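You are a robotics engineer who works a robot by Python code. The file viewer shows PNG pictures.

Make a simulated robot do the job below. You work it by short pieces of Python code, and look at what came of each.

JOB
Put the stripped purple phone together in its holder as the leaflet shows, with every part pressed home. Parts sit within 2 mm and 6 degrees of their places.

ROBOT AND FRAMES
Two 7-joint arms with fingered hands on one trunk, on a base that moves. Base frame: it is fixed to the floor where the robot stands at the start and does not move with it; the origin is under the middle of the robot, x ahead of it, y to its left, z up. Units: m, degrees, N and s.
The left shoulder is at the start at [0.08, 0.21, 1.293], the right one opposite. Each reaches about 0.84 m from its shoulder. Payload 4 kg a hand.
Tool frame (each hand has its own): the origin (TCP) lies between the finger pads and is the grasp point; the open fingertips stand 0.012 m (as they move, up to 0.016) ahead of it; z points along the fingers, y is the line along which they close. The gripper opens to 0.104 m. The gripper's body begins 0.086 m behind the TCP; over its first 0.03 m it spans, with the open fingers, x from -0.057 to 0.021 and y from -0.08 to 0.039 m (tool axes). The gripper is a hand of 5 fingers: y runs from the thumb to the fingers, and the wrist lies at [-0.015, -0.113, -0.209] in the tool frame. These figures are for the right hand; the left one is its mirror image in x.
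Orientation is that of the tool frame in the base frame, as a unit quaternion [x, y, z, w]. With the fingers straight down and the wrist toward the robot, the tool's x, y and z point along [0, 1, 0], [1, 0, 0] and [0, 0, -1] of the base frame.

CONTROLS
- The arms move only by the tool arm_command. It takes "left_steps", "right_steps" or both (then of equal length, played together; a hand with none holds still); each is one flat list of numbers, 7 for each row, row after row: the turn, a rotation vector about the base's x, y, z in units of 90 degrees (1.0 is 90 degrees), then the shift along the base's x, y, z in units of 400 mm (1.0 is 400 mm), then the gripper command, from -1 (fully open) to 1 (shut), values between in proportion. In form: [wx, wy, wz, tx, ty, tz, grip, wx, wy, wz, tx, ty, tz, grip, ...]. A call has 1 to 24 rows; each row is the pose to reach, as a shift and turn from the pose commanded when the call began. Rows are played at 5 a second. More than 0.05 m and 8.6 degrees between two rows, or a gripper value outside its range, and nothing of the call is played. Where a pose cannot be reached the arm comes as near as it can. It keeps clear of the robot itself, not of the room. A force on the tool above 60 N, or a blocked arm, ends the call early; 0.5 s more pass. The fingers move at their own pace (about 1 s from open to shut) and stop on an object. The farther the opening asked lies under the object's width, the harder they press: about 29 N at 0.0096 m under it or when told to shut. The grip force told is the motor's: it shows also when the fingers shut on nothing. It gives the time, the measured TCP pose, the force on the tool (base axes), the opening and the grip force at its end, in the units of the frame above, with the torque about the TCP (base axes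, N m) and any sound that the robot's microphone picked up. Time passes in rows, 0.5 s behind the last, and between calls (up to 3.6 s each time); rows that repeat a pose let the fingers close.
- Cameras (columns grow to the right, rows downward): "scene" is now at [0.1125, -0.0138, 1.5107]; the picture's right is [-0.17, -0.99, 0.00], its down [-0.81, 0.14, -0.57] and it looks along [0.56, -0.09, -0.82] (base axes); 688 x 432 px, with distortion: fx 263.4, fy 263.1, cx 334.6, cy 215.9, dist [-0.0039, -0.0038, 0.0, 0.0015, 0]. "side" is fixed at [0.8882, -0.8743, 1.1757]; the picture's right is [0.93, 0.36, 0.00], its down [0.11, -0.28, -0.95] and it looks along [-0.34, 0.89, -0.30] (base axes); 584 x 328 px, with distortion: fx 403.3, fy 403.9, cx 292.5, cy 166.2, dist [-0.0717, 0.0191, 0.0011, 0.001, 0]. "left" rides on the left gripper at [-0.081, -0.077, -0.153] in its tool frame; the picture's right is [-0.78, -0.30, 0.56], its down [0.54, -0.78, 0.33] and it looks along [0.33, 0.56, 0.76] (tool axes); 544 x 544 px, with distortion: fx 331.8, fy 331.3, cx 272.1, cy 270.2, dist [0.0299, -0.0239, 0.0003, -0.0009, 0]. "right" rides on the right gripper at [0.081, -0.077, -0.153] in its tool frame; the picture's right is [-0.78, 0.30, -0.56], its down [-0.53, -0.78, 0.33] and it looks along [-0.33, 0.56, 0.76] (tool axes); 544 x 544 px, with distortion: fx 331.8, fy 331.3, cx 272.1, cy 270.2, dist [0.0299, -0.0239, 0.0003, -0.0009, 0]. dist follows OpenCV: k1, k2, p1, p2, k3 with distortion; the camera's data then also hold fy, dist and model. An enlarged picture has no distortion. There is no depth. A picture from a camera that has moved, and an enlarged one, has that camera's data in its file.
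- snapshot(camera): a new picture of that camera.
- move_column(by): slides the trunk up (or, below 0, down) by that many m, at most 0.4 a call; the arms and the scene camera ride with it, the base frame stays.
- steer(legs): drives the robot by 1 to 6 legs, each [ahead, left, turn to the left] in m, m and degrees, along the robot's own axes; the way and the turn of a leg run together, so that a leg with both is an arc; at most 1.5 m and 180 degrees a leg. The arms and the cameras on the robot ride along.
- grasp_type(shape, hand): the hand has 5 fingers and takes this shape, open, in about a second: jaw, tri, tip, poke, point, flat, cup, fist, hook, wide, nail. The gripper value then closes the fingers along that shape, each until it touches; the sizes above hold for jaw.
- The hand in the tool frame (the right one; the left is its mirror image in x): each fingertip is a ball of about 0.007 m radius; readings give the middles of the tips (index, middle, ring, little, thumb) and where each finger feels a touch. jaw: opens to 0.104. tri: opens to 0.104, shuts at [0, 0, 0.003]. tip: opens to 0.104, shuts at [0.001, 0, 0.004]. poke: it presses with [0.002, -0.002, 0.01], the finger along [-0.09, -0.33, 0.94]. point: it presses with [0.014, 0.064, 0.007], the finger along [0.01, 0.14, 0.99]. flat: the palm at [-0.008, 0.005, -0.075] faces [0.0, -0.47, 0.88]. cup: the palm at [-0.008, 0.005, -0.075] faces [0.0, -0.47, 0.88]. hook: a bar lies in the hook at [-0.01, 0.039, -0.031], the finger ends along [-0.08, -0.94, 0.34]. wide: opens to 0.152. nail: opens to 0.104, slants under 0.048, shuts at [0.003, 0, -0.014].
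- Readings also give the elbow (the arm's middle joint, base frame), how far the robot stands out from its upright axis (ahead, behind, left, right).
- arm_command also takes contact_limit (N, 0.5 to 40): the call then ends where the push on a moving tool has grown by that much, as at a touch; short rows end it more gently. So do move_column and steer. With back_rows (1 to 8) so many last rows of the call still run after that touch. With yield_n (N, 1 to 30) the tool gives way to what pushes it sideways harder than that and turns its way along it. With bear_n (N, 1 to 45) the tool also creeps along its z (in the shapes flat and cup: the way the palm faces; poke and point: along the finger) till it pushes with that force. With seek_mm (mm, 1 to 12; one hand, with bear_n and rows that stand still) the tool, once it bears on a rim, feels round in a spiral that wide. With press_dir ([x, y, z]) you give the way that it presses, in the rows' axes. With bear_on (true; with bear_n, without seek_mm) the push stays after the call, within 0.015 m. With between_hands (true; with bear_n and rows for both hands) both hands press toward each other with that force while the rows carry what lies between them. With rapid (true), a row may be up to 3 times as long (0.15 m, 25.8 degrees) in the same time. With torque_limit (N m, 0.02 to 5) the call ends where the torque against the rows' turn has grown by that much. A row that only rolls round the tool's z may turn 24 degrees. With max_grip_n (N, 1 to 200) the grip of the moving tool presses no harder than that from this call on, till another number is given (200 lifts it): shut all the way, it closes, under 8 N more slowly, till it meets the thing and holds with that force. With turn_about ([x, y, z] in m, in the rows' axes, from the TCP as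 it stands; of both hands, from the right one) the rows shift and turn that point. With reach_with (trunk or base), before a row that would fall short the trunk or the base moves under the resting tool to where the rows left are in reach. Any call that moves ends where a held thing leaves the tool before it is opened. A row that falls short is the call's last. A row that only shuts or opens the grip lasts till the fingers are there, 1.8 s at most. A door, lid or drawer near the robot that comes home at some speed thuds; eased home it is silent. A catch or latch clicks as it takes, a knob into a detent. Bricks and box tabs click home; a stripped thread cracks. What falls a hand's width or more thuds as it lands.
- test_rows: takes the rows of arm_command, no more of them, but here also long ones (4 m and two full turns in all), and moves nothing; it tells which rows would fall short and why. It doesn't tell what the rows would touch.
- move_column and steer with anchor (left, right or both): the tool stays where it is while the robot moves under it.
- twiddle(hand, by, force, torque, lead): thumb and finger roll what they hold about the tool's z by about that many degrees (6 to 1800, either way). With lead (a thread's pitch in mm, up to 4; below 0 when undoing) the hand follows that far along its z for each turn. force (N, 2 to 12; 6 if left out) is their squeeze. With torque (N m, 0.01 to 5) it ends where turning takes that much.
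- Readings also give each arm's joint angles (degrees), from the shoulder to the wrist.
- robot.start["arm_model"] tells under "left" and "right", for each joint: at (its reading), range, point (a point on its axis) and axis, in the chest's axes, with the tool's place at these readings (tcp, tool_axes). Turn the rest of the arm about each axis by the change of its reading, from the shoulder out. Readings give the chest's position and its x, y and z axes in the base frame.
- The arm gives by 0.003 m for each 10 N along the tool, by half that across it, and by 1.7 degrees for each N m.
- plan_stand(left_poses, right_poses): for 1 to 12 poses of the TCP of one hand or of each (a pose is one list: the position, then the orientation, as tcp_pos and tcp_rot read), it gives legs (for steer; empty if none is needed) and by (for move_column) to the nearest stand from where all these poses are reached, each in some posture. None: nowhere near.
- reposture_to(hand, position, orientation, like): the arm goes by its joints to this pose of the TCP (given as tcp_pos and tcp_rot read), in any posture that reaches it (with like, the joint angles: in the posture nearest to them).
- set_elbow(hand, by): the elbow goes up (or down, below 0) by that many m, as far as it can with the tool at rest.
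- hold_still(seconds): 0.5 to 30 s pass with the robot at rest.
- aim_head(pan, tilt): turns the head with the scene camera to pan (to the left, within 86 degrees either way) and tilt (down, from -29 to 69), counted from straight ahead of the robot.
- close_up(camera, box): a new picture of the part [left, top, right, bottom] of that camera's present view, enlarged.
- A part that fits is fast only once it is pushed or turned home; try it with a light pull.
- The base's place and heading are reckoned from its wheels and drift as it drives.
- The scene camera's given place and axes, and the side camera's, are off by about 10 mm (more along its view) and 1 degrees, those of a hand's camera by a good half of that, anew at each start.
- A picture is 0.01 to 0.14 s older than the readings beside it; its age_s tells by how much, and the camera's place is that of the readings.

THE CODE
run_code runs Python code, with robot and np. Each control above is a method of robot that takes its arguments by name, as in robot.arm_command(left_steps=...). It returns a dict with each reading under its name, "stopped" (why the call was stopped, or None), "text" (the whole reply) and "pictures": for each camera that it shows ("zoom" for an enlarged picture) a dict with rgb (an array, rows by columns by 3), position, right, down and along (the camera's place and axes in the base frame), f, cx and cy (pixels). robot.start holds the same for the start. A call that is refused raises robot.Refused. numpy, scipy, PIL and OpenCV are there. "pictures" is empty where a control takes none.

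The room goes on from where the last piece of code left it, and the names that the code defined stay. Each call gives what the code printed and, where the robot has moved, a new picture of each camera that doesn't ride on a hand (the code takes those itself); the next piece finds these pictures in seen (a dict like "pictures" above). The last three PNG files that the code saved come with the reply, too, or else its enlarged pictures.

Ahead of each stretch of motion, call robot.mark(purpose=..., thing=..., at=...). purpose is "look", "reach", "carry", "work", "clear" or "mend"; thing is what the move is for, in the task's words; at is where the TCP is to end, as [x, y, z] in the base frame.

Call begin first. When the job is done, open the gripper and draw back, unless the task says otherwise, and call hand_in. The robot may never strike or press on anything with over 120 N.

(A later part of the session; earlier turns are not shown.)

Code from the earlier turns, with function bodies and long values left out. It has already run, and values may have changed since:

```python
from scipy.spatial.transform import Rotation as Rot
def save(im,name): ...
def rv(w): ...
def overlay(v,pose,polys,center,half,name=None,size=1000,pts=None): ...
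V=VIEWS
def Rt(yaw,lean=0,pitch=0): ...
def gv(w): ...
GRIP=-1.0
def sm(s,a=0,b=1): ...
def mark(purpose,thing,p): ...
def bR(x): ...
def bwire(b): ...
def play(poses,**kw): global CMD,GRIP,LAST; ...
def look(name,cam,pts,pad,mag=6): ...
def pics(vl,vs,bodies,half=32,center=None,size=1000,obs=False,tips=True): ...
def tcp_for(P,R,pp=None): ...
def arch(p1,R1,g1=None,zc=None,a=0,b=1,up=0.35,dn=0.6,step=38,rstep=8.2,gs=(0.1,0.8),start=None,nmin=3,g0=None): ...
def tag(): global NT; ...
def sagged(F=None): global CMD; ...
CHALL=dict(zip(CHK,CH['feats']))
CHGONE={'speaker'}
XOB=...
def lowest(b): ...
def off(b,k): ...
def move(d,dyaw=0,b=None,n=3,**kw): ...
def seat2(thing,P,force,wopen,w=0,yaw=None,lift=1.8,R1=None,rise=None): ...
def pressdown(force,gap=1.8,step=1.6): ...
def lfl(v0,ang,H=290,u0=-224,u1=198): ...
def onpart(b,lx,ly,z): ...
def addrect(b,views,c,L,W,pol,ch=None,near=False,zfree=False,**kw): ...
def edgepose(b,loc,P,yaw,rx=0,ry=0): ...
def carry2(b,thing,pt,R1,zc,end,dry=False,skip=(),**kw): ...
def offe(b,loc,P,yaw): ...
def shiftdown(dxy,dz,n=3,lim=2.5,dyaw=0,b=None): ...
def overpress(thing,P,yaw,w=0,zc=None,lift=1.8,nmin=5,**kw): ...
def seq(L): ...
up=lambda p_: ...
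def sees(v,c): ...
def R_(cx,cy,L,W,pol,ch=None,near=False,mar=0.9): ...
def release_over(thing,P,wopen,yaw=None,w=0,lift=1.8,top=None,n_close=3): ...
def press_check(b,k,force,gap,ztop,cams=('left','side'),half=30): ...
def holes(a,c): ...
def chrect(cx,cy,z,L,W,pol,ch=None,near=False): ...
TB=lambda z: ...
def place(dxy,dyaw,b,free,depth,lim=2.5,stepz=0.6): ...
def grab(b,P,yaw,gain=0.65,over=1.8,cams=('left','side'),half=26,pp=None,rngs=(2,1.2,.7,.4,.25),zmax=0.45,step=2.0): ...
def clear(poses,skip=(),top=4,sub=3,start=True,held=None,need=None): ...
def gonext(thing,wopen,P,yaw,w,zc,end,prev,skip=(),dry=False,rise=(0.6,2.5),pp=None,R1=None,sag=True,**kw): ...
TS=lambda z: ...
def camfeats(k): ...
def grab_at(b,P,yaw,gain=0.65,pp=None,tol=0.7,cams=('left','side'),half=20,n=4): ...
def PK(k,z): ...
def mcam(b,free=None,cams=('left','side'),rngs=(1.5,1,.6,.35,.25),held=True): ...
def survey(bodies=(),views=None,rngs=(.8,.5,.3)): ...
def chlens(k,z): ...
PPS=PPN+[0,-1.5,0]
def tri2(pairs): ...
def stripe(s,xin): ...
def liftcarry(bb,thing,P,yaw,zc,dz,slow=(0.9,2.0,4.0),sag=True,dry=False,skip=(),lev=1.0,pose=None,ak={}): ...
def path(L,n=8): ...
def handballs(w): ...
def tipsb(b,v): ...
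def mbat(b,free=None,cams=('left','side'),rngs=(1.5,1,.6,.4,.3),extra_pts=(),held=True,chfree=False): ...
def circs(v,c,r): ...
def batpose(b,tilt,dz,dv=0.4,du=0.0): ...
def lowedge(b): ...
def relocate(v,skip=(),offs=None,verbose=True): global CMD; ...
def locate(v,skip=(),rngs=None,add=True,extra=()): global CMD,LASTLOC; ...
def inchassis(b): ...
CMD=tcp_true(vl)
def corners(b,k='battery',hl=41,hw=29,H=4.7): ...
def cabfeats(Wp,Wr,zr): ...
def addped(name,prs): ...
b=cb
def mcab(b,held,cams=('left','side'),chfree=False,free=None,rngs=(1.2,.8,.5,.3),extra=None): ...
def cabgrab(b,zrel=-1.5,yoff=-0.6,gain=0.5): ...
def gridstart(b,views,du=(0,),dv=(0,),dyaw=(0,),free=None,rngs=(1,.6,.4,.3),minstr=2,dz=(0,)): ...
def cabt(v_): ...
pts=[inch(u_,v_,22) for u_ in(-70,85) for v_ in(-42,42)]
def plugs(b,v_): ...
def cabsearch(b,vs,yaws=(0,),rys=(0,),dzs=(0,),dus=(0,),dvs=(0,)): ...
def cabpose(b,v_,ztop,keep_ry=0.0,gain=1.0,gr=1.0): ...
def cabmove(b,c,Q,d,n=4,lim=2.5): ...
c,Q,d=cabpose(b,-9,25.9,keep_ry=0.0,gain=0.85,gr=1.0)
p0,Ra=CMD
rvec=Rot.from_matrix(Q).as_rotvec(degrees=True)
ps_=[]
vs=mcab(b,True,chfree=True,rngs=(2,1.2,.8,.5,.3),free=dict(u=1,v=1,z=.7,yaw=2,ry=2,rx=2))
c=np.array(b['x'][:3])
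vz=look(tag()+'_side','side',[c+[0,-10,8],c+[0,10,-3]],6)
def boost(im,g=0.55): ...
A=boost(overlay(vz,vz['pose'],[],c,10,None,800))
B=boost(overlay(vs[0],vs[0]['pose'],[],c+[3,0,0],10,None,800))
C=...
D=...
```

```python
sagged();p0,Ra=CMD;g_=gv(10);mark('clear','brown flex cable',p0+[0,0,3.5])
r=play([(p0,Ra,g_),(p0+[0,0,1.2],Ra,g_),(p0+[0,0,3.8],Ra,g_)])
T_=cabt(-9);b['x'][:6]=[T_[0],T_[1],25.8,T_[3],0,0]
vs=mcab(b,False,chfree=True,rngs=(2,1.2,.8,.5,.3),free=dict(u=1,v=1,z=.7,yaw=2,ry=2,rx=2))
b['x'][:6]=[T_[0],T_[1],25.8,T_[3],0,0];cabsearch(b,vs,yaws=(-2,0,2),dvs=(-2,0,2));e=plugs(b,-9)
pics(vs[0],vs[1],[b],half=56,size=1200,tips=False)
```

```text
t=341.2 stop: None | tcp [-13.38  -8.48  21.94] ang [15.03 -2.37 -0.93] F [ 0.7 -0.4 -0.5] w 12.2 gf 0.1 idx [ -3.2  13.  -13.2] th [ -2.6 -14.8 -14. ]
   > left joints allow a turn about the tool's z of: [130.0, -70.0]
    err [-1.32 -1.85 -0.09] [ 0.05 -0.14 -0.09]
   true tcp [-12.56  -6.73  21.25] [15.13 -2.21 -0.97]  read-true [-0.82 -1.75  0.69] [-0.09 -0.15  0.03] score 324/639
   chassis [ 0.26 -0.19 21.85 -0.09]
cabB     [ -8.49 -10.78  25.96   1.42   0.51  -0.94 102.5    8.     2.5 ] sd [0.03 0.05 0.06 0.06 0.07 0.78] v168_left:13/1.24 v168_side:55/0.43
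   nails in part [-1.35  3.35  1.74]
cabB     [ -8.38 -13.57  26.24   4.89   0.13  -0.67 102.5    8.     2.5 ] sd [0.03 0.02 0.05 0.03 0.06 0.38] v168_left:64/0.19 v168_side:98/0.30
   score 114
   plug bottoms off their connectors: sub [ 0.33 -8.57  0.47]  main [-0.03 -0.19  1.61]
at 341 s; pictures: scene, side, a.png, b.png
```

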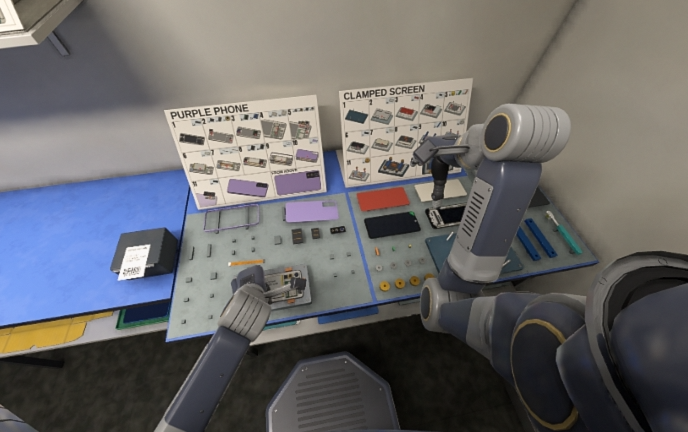

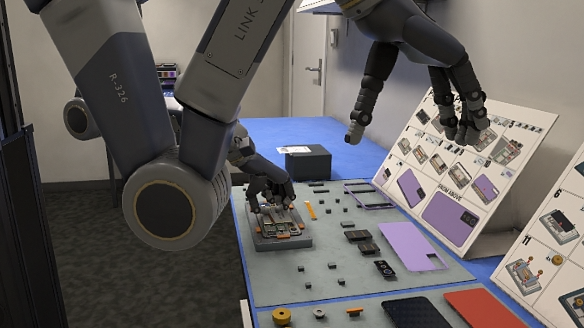

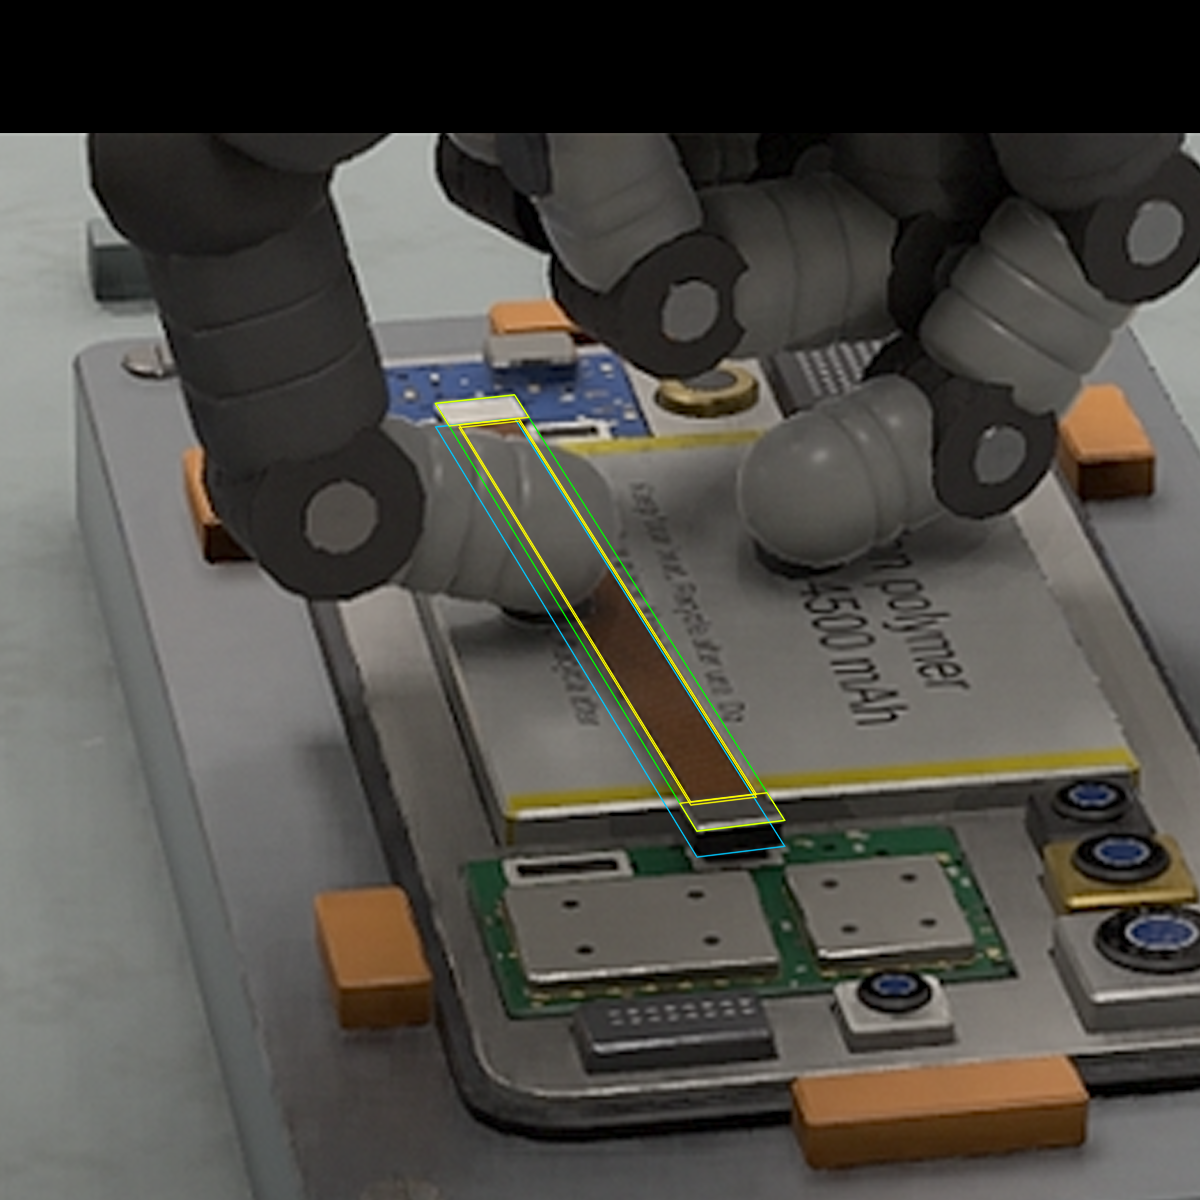

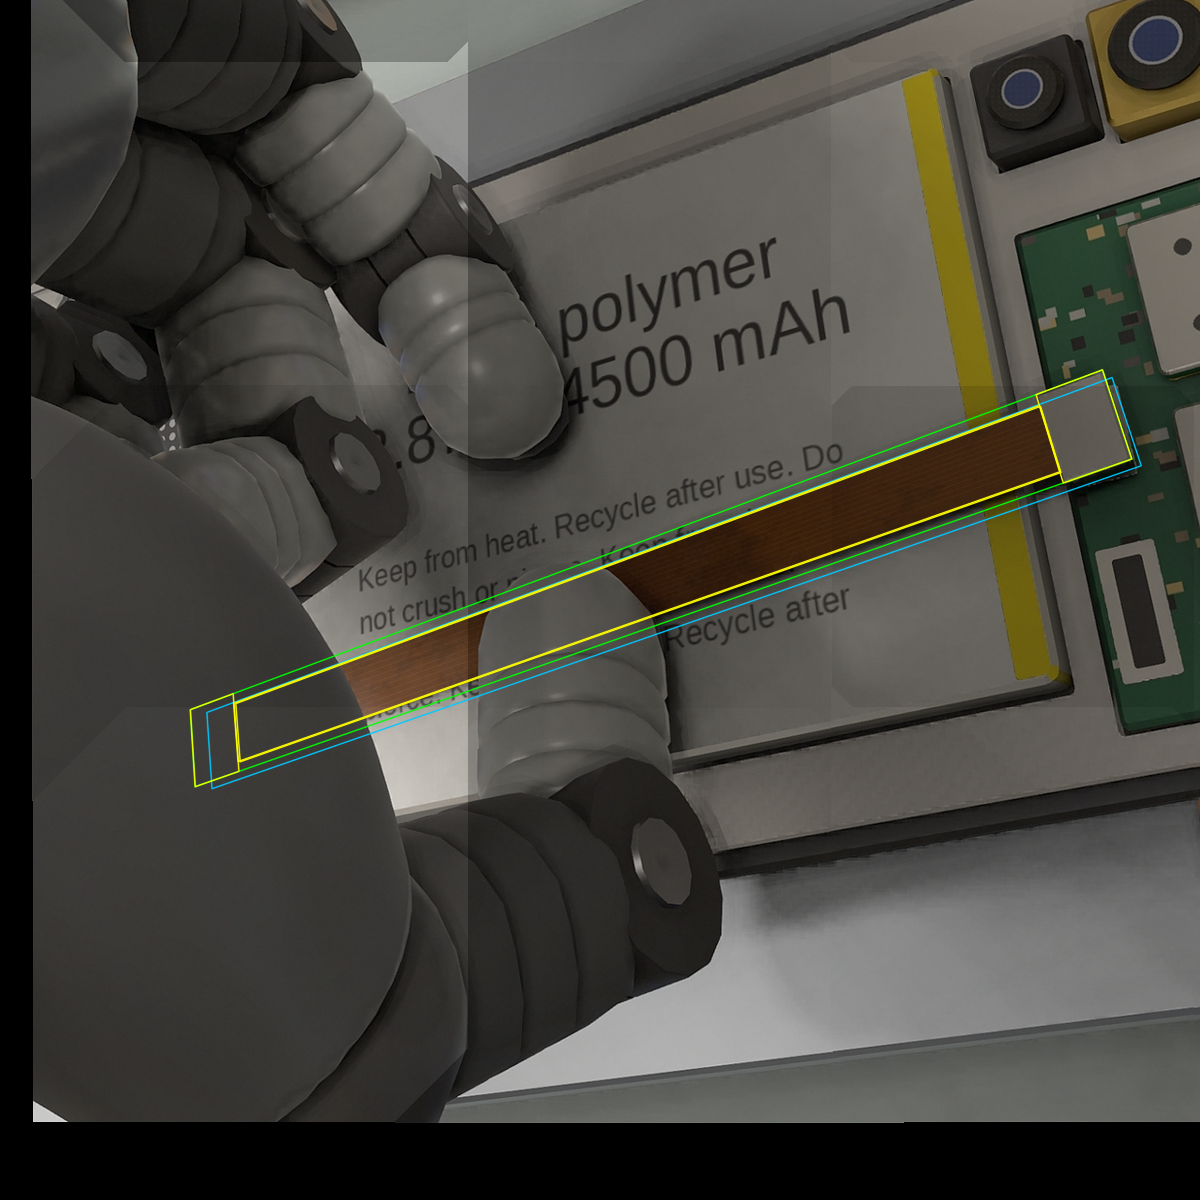

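```python
PP0=np.array([-2.6,-0.4,-6.3])
x=np.array(b['x']);Pw=onpart(b,-48.25,0,0);print(np.round(Pw,2))
XOB['cabBP']=(x[0],x[1],x[3],102.5,8,0,26.5)
pt=tcp_for([Pw[0]-0.3,Pw[1],28.8],Rt(2),PP0);p0,Ra=CMD
ps_=arch(pt,Rt(2),gv(7.5),zc=25.5,a=.12,b=.9,up=.3,dn=.65,nmin=6);clear(ps_[1:],start=False);mark('mend','brown flex cable',pt-[0,0,4.5])
r=play(ps_)
vs=mcab(b,False,chfree=True,rngs=(1.2,.8,.5,.3),free=dict(u=1,v=1,z=.7,yaw=2,ry=2,rx=2));e=plugs(b,-9)
print('nails',np.round(CMD[0]+CMD[1]@PP0,2),'plug',np.round(onpart(b,-48.25,0,0),2))
pics(vs[0],vs[1],[b],half=30,size=1100,tips=False,center=onpart(b,-40,0,0))
```

```text
[-56.46 -17.68   0.  ]
  clear: cabBP 4.3(idx@4.0), batP 6.3(idx@4.0), subP 6.5(idx@4.0), chassis 7.0(idx@4.0)  n=5
t=342.7 stop: None | tcp [-60.18 -17.85  21.6 ] ang [ 1.98 -0.24 -0.11] F [ 0.2 -0.5 -0.1] w 7.7 gf 0.1 idx [ -4.   10.5 -13.5] th [ -3.7 -11.7 -15.1]
   > left joints allow a turn about the tool's z of: [110.0, -90.0]
    err [-0.81 -0.48 -0.9 ] [-0.1  -0.25 -0.02]
   true tcp [-60.21 -17.54  22.74] [ 2.04 -0.08 -0.24]  read-true [ 0.03 -0.31 -1.14] [-0.06 -0.16  0.12] score 487/908
   chassis [ 0.27 -0.22 21.85 -0.06]
cabB     [ -8.33 -13.53  26.26   4.97  -0.1   -0.66 102.5    8.     2.5 ] sd [0.02 0.02 0.04 0.03 0.05 0.23] v169_left:93/0.29 v169_side:141/0.20
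   nails in part [-49.47  -1.12   3.34]
   plug bottoms off their connectors: sub [ 0.37 -8.55  0.51]  main [ 0.01 -0.09  1.61]
nails [-57.58 -17.82  29.03] plug [-56.4  -17.71   0.  ]
at 343 s; pictures: scene, side, a.png, b.png
```

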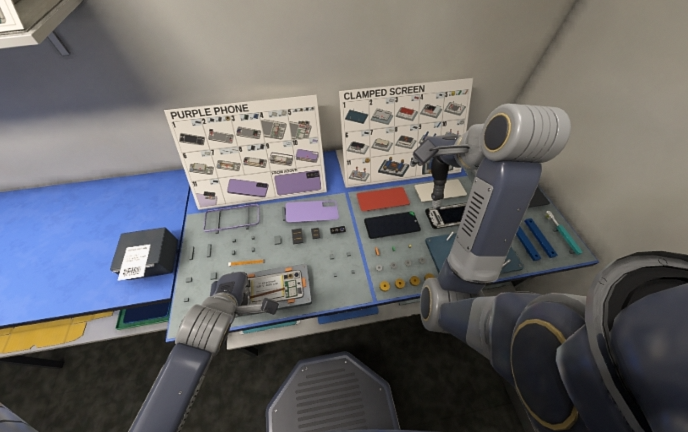

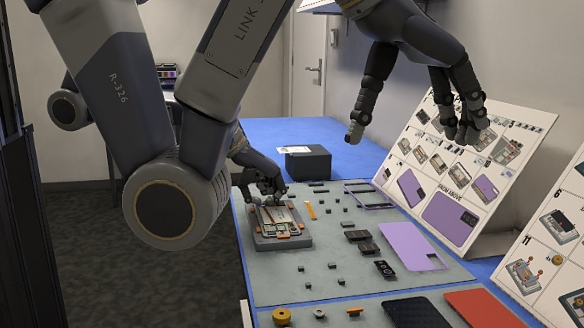

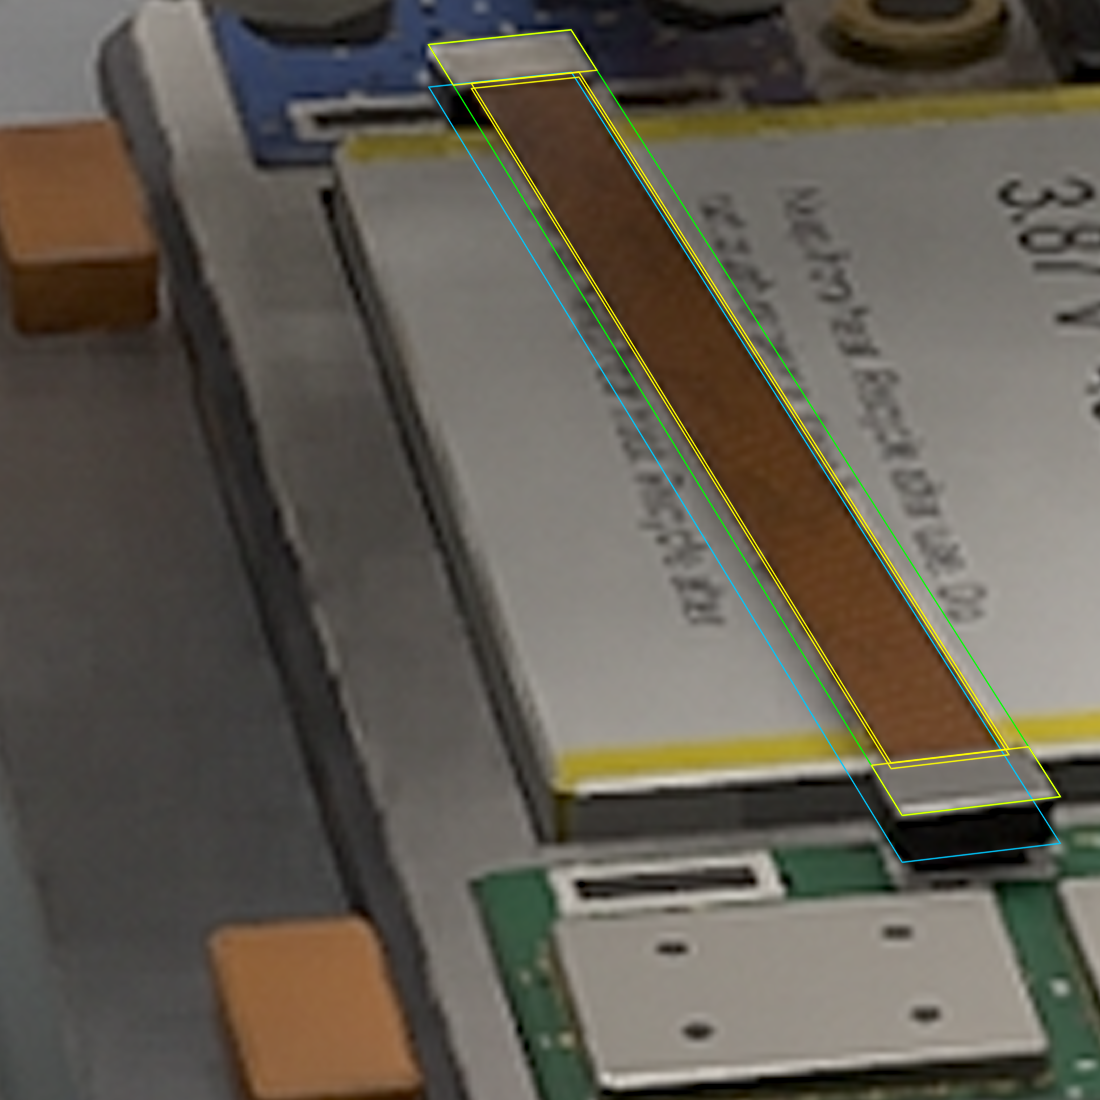

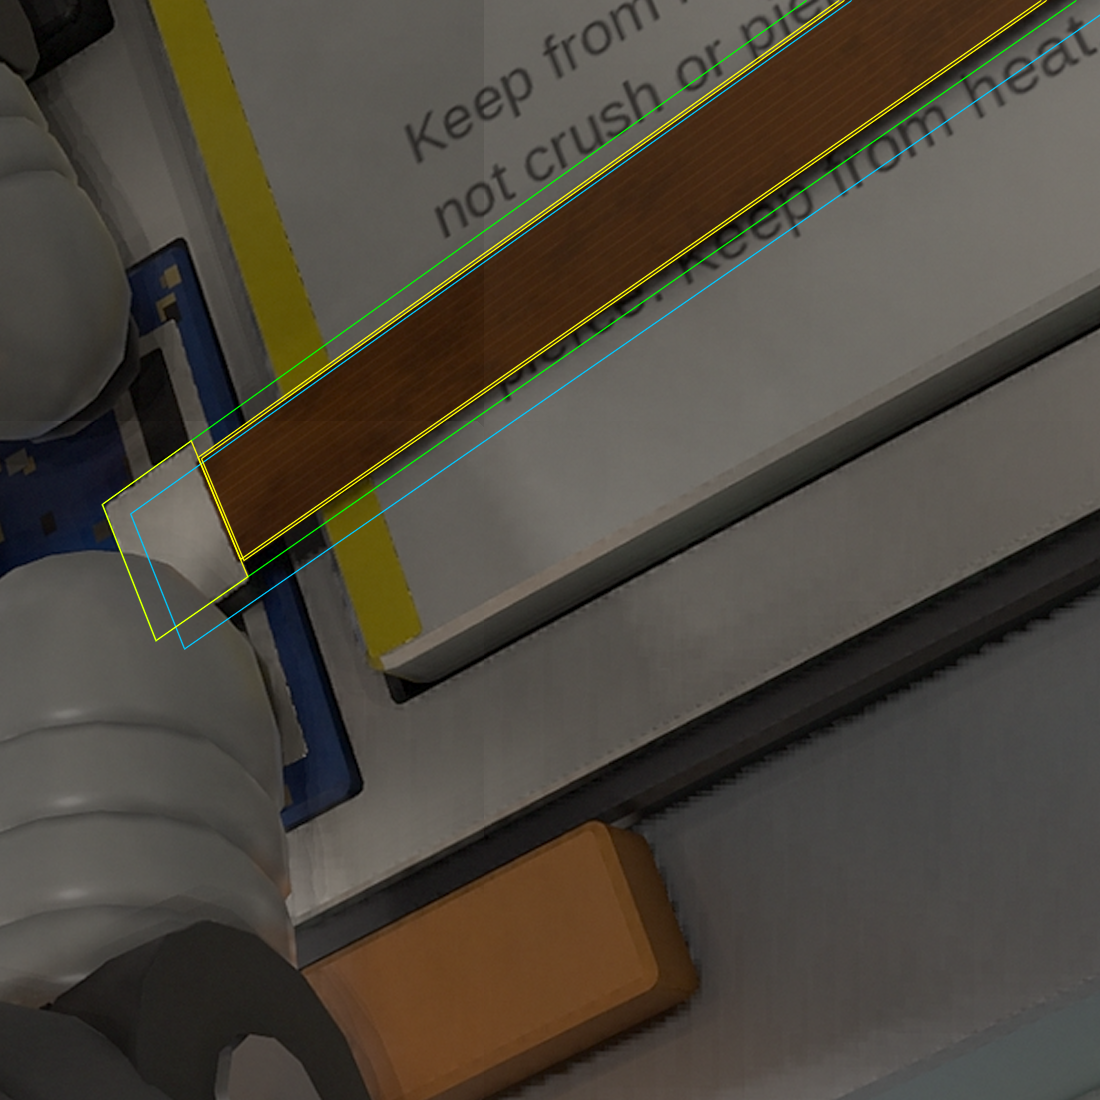

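```python
print(XOB); print(CHGONE); print(list(CHALL.keys())); print(pts)
print(b['name'],np.round(b['x'],2))
vs=mcab(b,False,chfree=True);plugs(b,-9)
pics(vs[0],vs[1],[b],half=26,center=[-54,-13,25])
overlay(vs[1],vs[1]['pose'],bwire(b),[-8,-13,25],70,'c.png')
None
```

```text
{'frameN': (-112, 212, 0, 165, 3, 4, 13.5), 'frameF': (-112, 288, 0, 165, 3, 4, 13.5), 'frameL': (-193, 250, 0, 3, 79, 4, 13.5), 'frameR': (-31, 250, 0, 3, 79, 4, 13.5), 'barL': (-158, 250, 0, 8, 92, 0, 6), 'barR': (-68, 250, 0, 8, 92, 0, 6), 'plate': (0, 0, 0, 199, 107, 0, 17.9), 'chassis': (0, 0, 0, 163, 75, 0, 21.8), 's1': (-50, 43, 0, 18, 8, 0, 22.35), 's2': (50, 43, 0, 18, 8, 0, 22.35), 's3': (-50, -43, 0, 18, 8, 0, 22.35), 's4': (50, -43, 0, 18, 8, 0, 22.35), 's5': (-87, 0, 0, 8, 24, 0, 22.35), 's6': (87, 0, 0, 8, 24, 0, 22.35), 'speakerP': (-65.4, 22.5, 0, 24, 19, 0, 25), 'motorP': (-65.4, 6, 0, 10, 10, 0, 24), 'covB': (83, 150, 0, 32, 50, 0, 11.6), 'covS': (140, 150, 0, 25, 35, 0, 11.6), 'glass': (205, 150, 0, 46, 22, 0, 9.5), 'back': (138, 236, -6, 160, 73, 0, 10), 'printer': (-332, 151, 0, 120, 107, 0, 71), 'cabO': (-67, 93, -3.5, 103, 12, 0, 2.5), 'restM': (-157, 13, 0, 7, 7, 0, 8), 'earP': (72.8, -19.7, 0, 8.8, 15.8, 0, 23.7), 'leaf0': (-15, 352, 0, 420, 100, 0, 15), 'leaf1': (-15, 360, 0, 420, 100, 0, 30), 'leaf2': (-15, 369, 0, 420, 100, 0, 60), 'leaf3': (-15, 386, 0, 420, 100, 0, 120), 'subP': (-64.5, -16.1, 0, 24, 31, 0, 22.3), 'usb': (-73, -8.6, 0, 7, 9, 0, 25.4), 'mainP': (51.4, -11, 0, 30, 44, 0, 22.6), 'shBP': (55.5, -19.8, 0, 18, 22, 0, 24.6), 'shSP': (55.2, 1.3, 0, 18, 14, 0, 24.4), 'rest_cam2': (-221.9641931600125, -42.07422694859181, 0, 8, 8, 0, 7), 'rest_front': (-157.02166241476223, -42.017589961901066, 0, 8, 8, 0, 7), 'cam1P': (np.float64(69.76389294667825), np.float64(23.19889201812086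), 0, 16, 16, 0, 25.3), 'cam1L': (np.float64(69.76389294667825), np.float64(23.19889201812086), 0, 11, 11, 0, 26.8), 'cam2P': (np.float64(53.30496944454885), np.float64(23.173943783200937), 0, 12, 12, 0, 25.3), 'cam2L': (np.float64(53.30496944454885), np.float64(23.173943783200937), 0, 8.5, 8.5, 0, 26.8), 'frontP': (np.float64(73.24122415430071), np.float64(-0.6575940256149023), 0, 9, 9, 0, 24.3), 'frontL': (np.float64(73.24122415430071), np.float64(-0.6575940256149023), 0, 6, 6, 0, 25.8), 'cam3P': (np.float64(40.806633937172094), np.float64(22.59866140940522), 0, 10, 10, 0, 24.7), 'cam3L': (np.float64(40.806633937172094), np.float64(22.59866140940522), 0, 7.2, 7.2, 0, 26.2), 'batP': (-8.005024469101812, 0.09044366817926261, 0, 82, 58, 0, 25.0), 'cabBP': (np.float64(-8.383293659789777), np.float64(-13.565386234012674), np.float64(4.892266876252877), 102.5, 8, 0, 26.5)}
{'cam2', 'main', 'speaker', 'cam3', 'fS', 'battery', 'front', 'ear', 'fSi', 'cam1', 'motor', 'sub'}
['speaker', 'motor', 'sub', 'battery', 'cam3', 'cam2', 'cam1', 'main', 'front', 'ear', 'rim', 'cMn', 'cMni', 'cMw', 'cMwi', 'cSn', 'cSni', 'cSw', 'cSwi', 'fS', 'fSi', 'hB0', 'hB1', 'hB2', 'hB3', 'hS0', 'hS1', 'hS2', 'hS3', 'batS']
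[array([-69.5739, -41.9811,  22.    ]), array([-69.4291,  42.0188,  22.    ]), array([ 85.4258, -42.2483,  22.    ]), array([85.5707, 41.7515, 22.    ])]
cabB [ -8.33 -13.53  26.26   4.97  -0.1   -0.66 102.5    8.     2.5 ]
   true tcp [-60.19 -17.54  22.72] [ 2.05 -0.08 -0.23]  read-true [ 0.   -0.3  -1.12] [-0.07 -0.17  0.12] score 476/905
   chassis [ 0.27 -0.22 21.85 -0.06]
cabB     [ -8.33 -13.53  26.26   4.97  -0.1   -0.66 102.5    8.     2.5 ] sd [0.01 0.02 0.04 0.02] v170_left:94/0.28 v170_side:141/0.20
   nails in part [-49.46  -1.11   3.33]
   plug bottoms off their connectors: sub [ 0.37 -8.55  0.51]  main [ 0.   -0.09  1.62]
at 343 s; pictures: a.png, b.png, c.png
```

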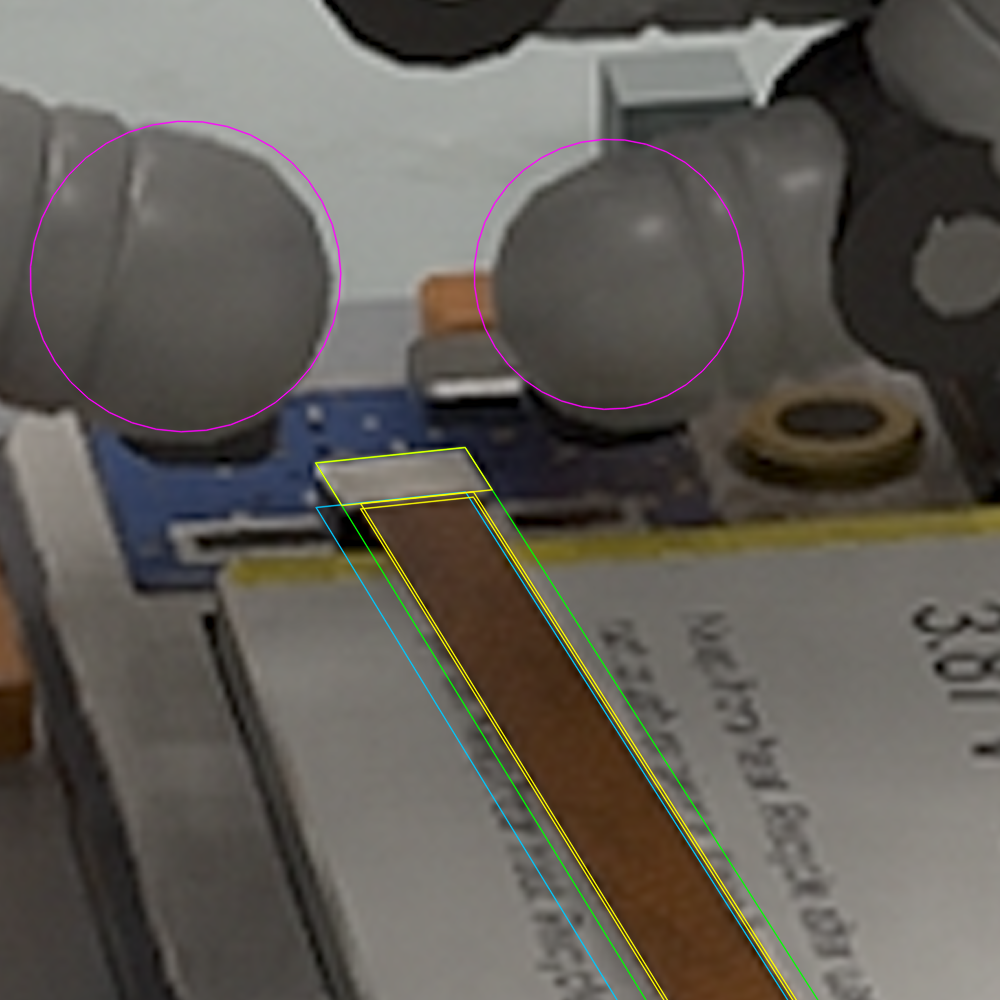

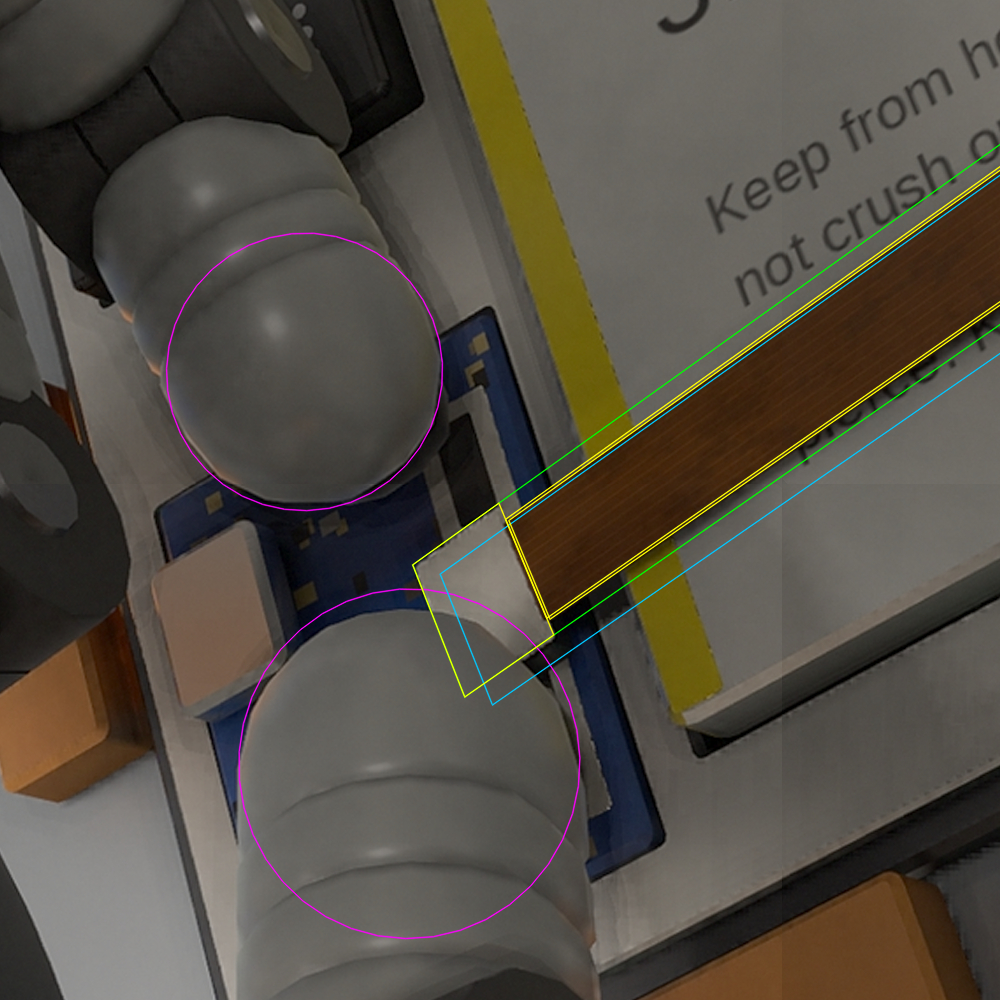

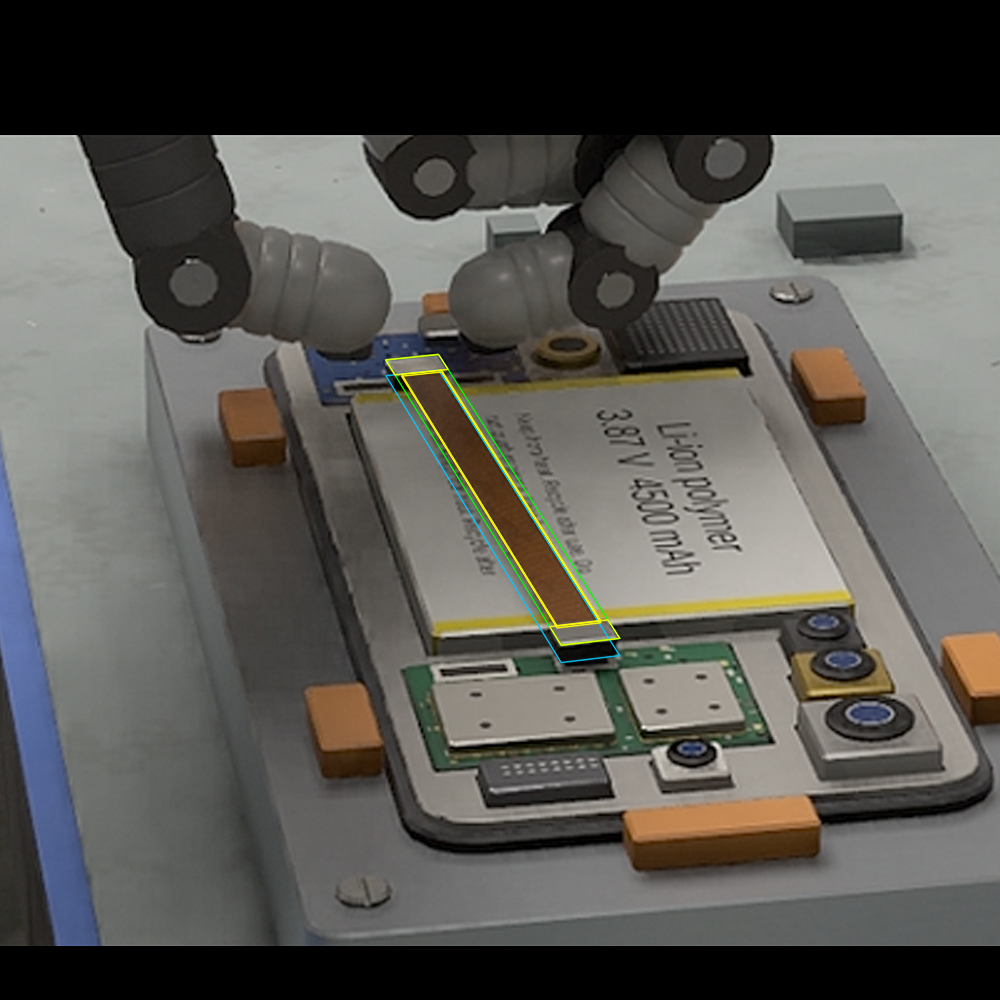

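```python
p0,Ra=CMD
print(np.round(p0+Ra@PP0,2))
tgt=np.array([-57.0,-17.6,24.4]);d=tcp_for(tgt,Ra,PP0)-p0;d[:2]*=0.5;print(d)
mark('mend','brown flex cable',p0+d+[0,10.5,0])
play([(p0+np.r_[d[:2]*min(1,i/2),d[2]*sm(i/4)],Ra,GRIP) for i in range(1,5)],contact_limit=2.0)
vs=mcab(b,False);plugs(b,-9);print('nails',np.round(CMD[0]+CMD[1]@PP0,2))
pics(vs[0],vs[1],[b],half=22,center=[-56,-15,25])
```

```text
[-57.58 -17.82  29.03]
[ 0.2921  0.1111 -4.6269]
t=343.9 stop: None | tcp [-60.71 -17.37  18.1 ] ang [ 2.23 -0.3  -0.21] F [ 0.1 -0.1 -0.2] w 7.7 gf 0.1 idx [ -4.   10.5 -13.5] th [ -3.7 -11.7 -15.1]
   > left joints allow a turn about the tool's z of: [110.0, -90.0]
    err [-0.81  0.06  0.  ] [ 0.03 -0.21  0.18]
   true tcp [-60.35 -17.26  17.76] [ 2.17 -0.06 -0.23]  read-true [-0.36 -0.11  0.34] [ 0.06 -0.24  0.02] score 442/879
cabB     [ -8.51 -13.51  26.19   4.89  -0.1   -0.66 102.5    8.     2.5 ] sd [0.01 0.02 0.03 0.02] v171_left:99/0.25 v171_side:136/0.19
   nails in part [-49.47  -0.92  -1.55]
   plug bottoms off their connectors: sub [ 0.18 -8.46  0.44]  main [-0.18 -0.13  1.54]
nails [-57.74 -17.54  24.07]
at 344 s; pictures: scene, side, a.png, b.png
```

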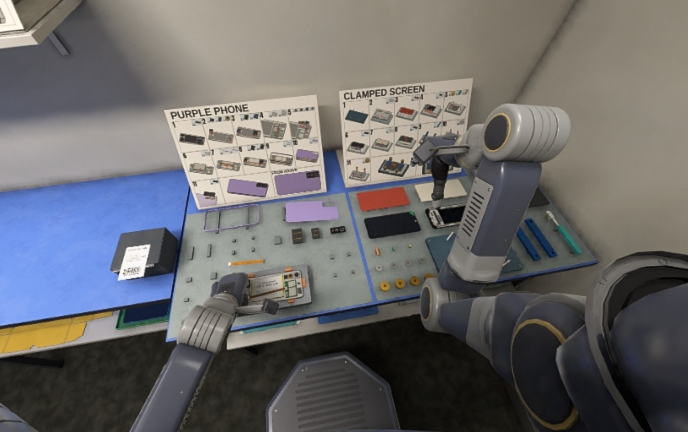

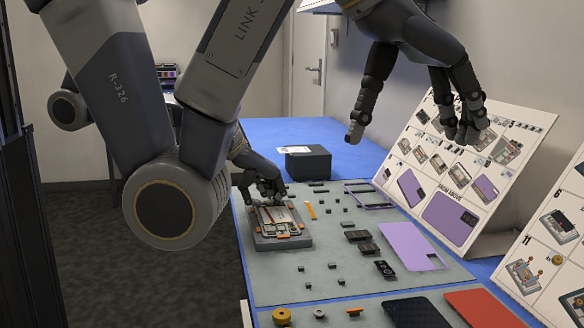

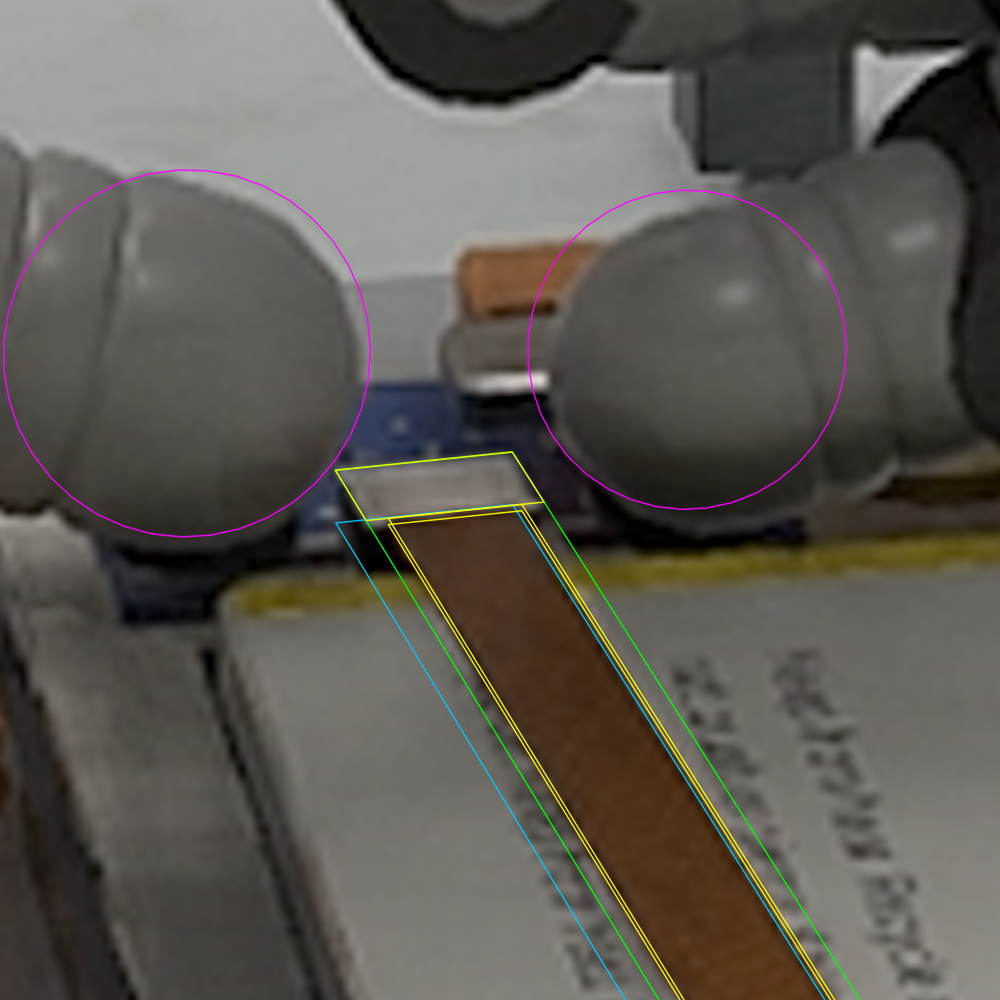

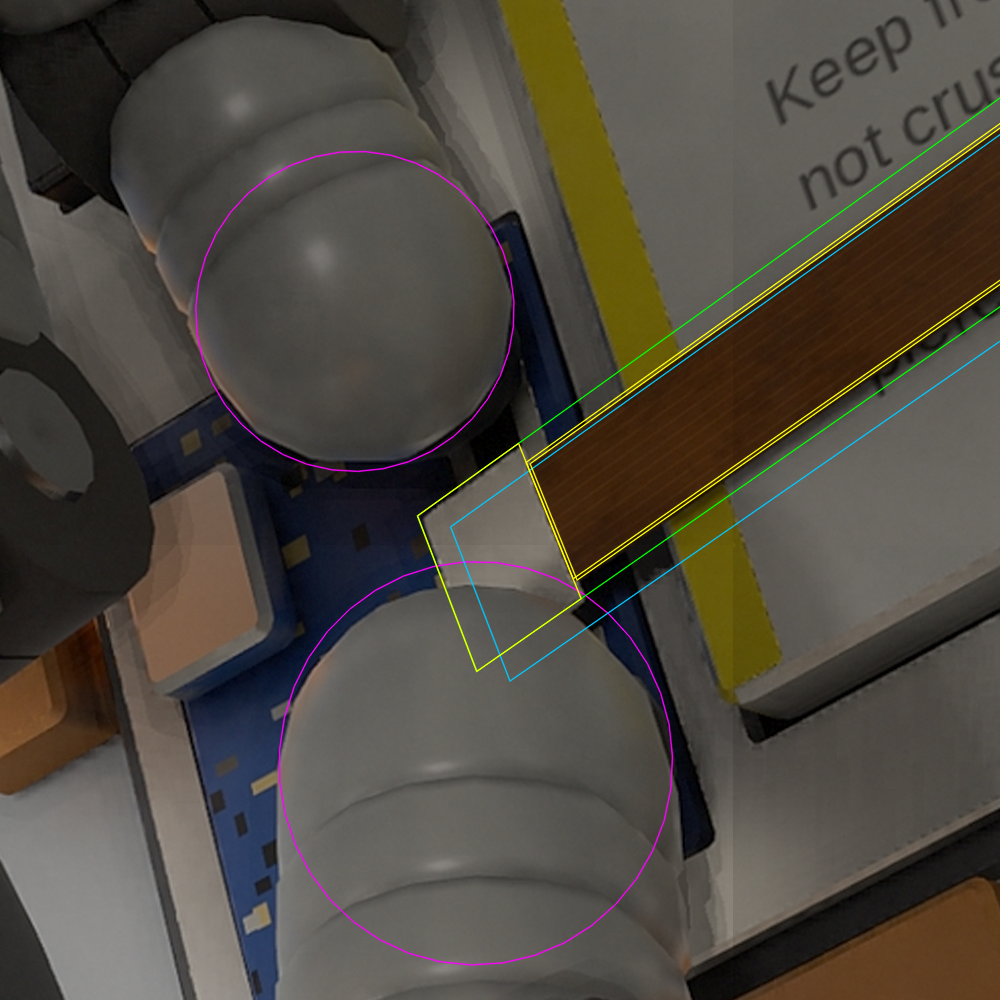

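```python
p0,Ra=CMD;d=np.array([0.3,8.3,0.15])
play([(p0+d*i/5,Ra,GRIP) for i in range(1,6)],contact_limit=1.5)
x0=list(b['x'])
# guess: pivot about the grey plug
def pivot(b,dv_white):
    x=np.array(b['x']);g=x[:3]+bR(x)@[48.25,0,0];dy=-np.degrees(dv_white/96.5);c=g+rv([0,0,dy])@(x[:3]-g);b['x'][:3]=[float(a) for a in c];b['x'][3]+=float(dy)
pivot(b,6.2)
vs=mcab(b,False,free=dict(u=1,v=1.5,z=.5,yaw=2,ry=1),rngs=(2.5,1.5,.8,.5,.3));plugs(b,-9);print('nails',np.round(CMD[0]+CMD[1]@PP0,2))
pics(vs[0],vs[1],[b],half=22,center=[-56,-11,25])
overlay(vs[1],vs[1]['pose'],bwire(b),[38,-9,25],22,'c.png');None
```

```text
t=345.4 stop: None | tcp [-60.56  -8.69  18.21] ang [ 2.23 -0.3  -0.21] F [-0.5 -0.6 -0.1] w 7.7 gf 0.0 idx [ -4.   10.5 -13.5] th [ -3.7 -11.7 -15.1]
   > left joints allow a turn about the tool's z of: [100.0, -90.0]
    err [-0.51  0.27  0.29] [ 0.03 -0.23  0.06]
   true tcp [-59.13  -7.94  18.53] [ 2.15 -0.04 -0.25]  read-true [-1.43 -0.75 -0.32] [ 0.08 -0.25  0.03] score 463/835
cabB     [ -8.68  -9.79  26.17   0.44  -0.1   -0.74 102.5    8.     2.5 ] sd [0.01 0.02 0.04 0.03 0.06] v172_left:93/0.27 v172_side:126/0.19
   nails in part [-47.81   0.85  -0.71]
   plug bottoms off their connectors: sub [-0.15 -1.01  0.35]  main [-0.16 -0.16  1.59]
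nails [-56.53  -8.21  24.83]
at 346 s; pictures: scene, side, a.png, b.png, c.png
```

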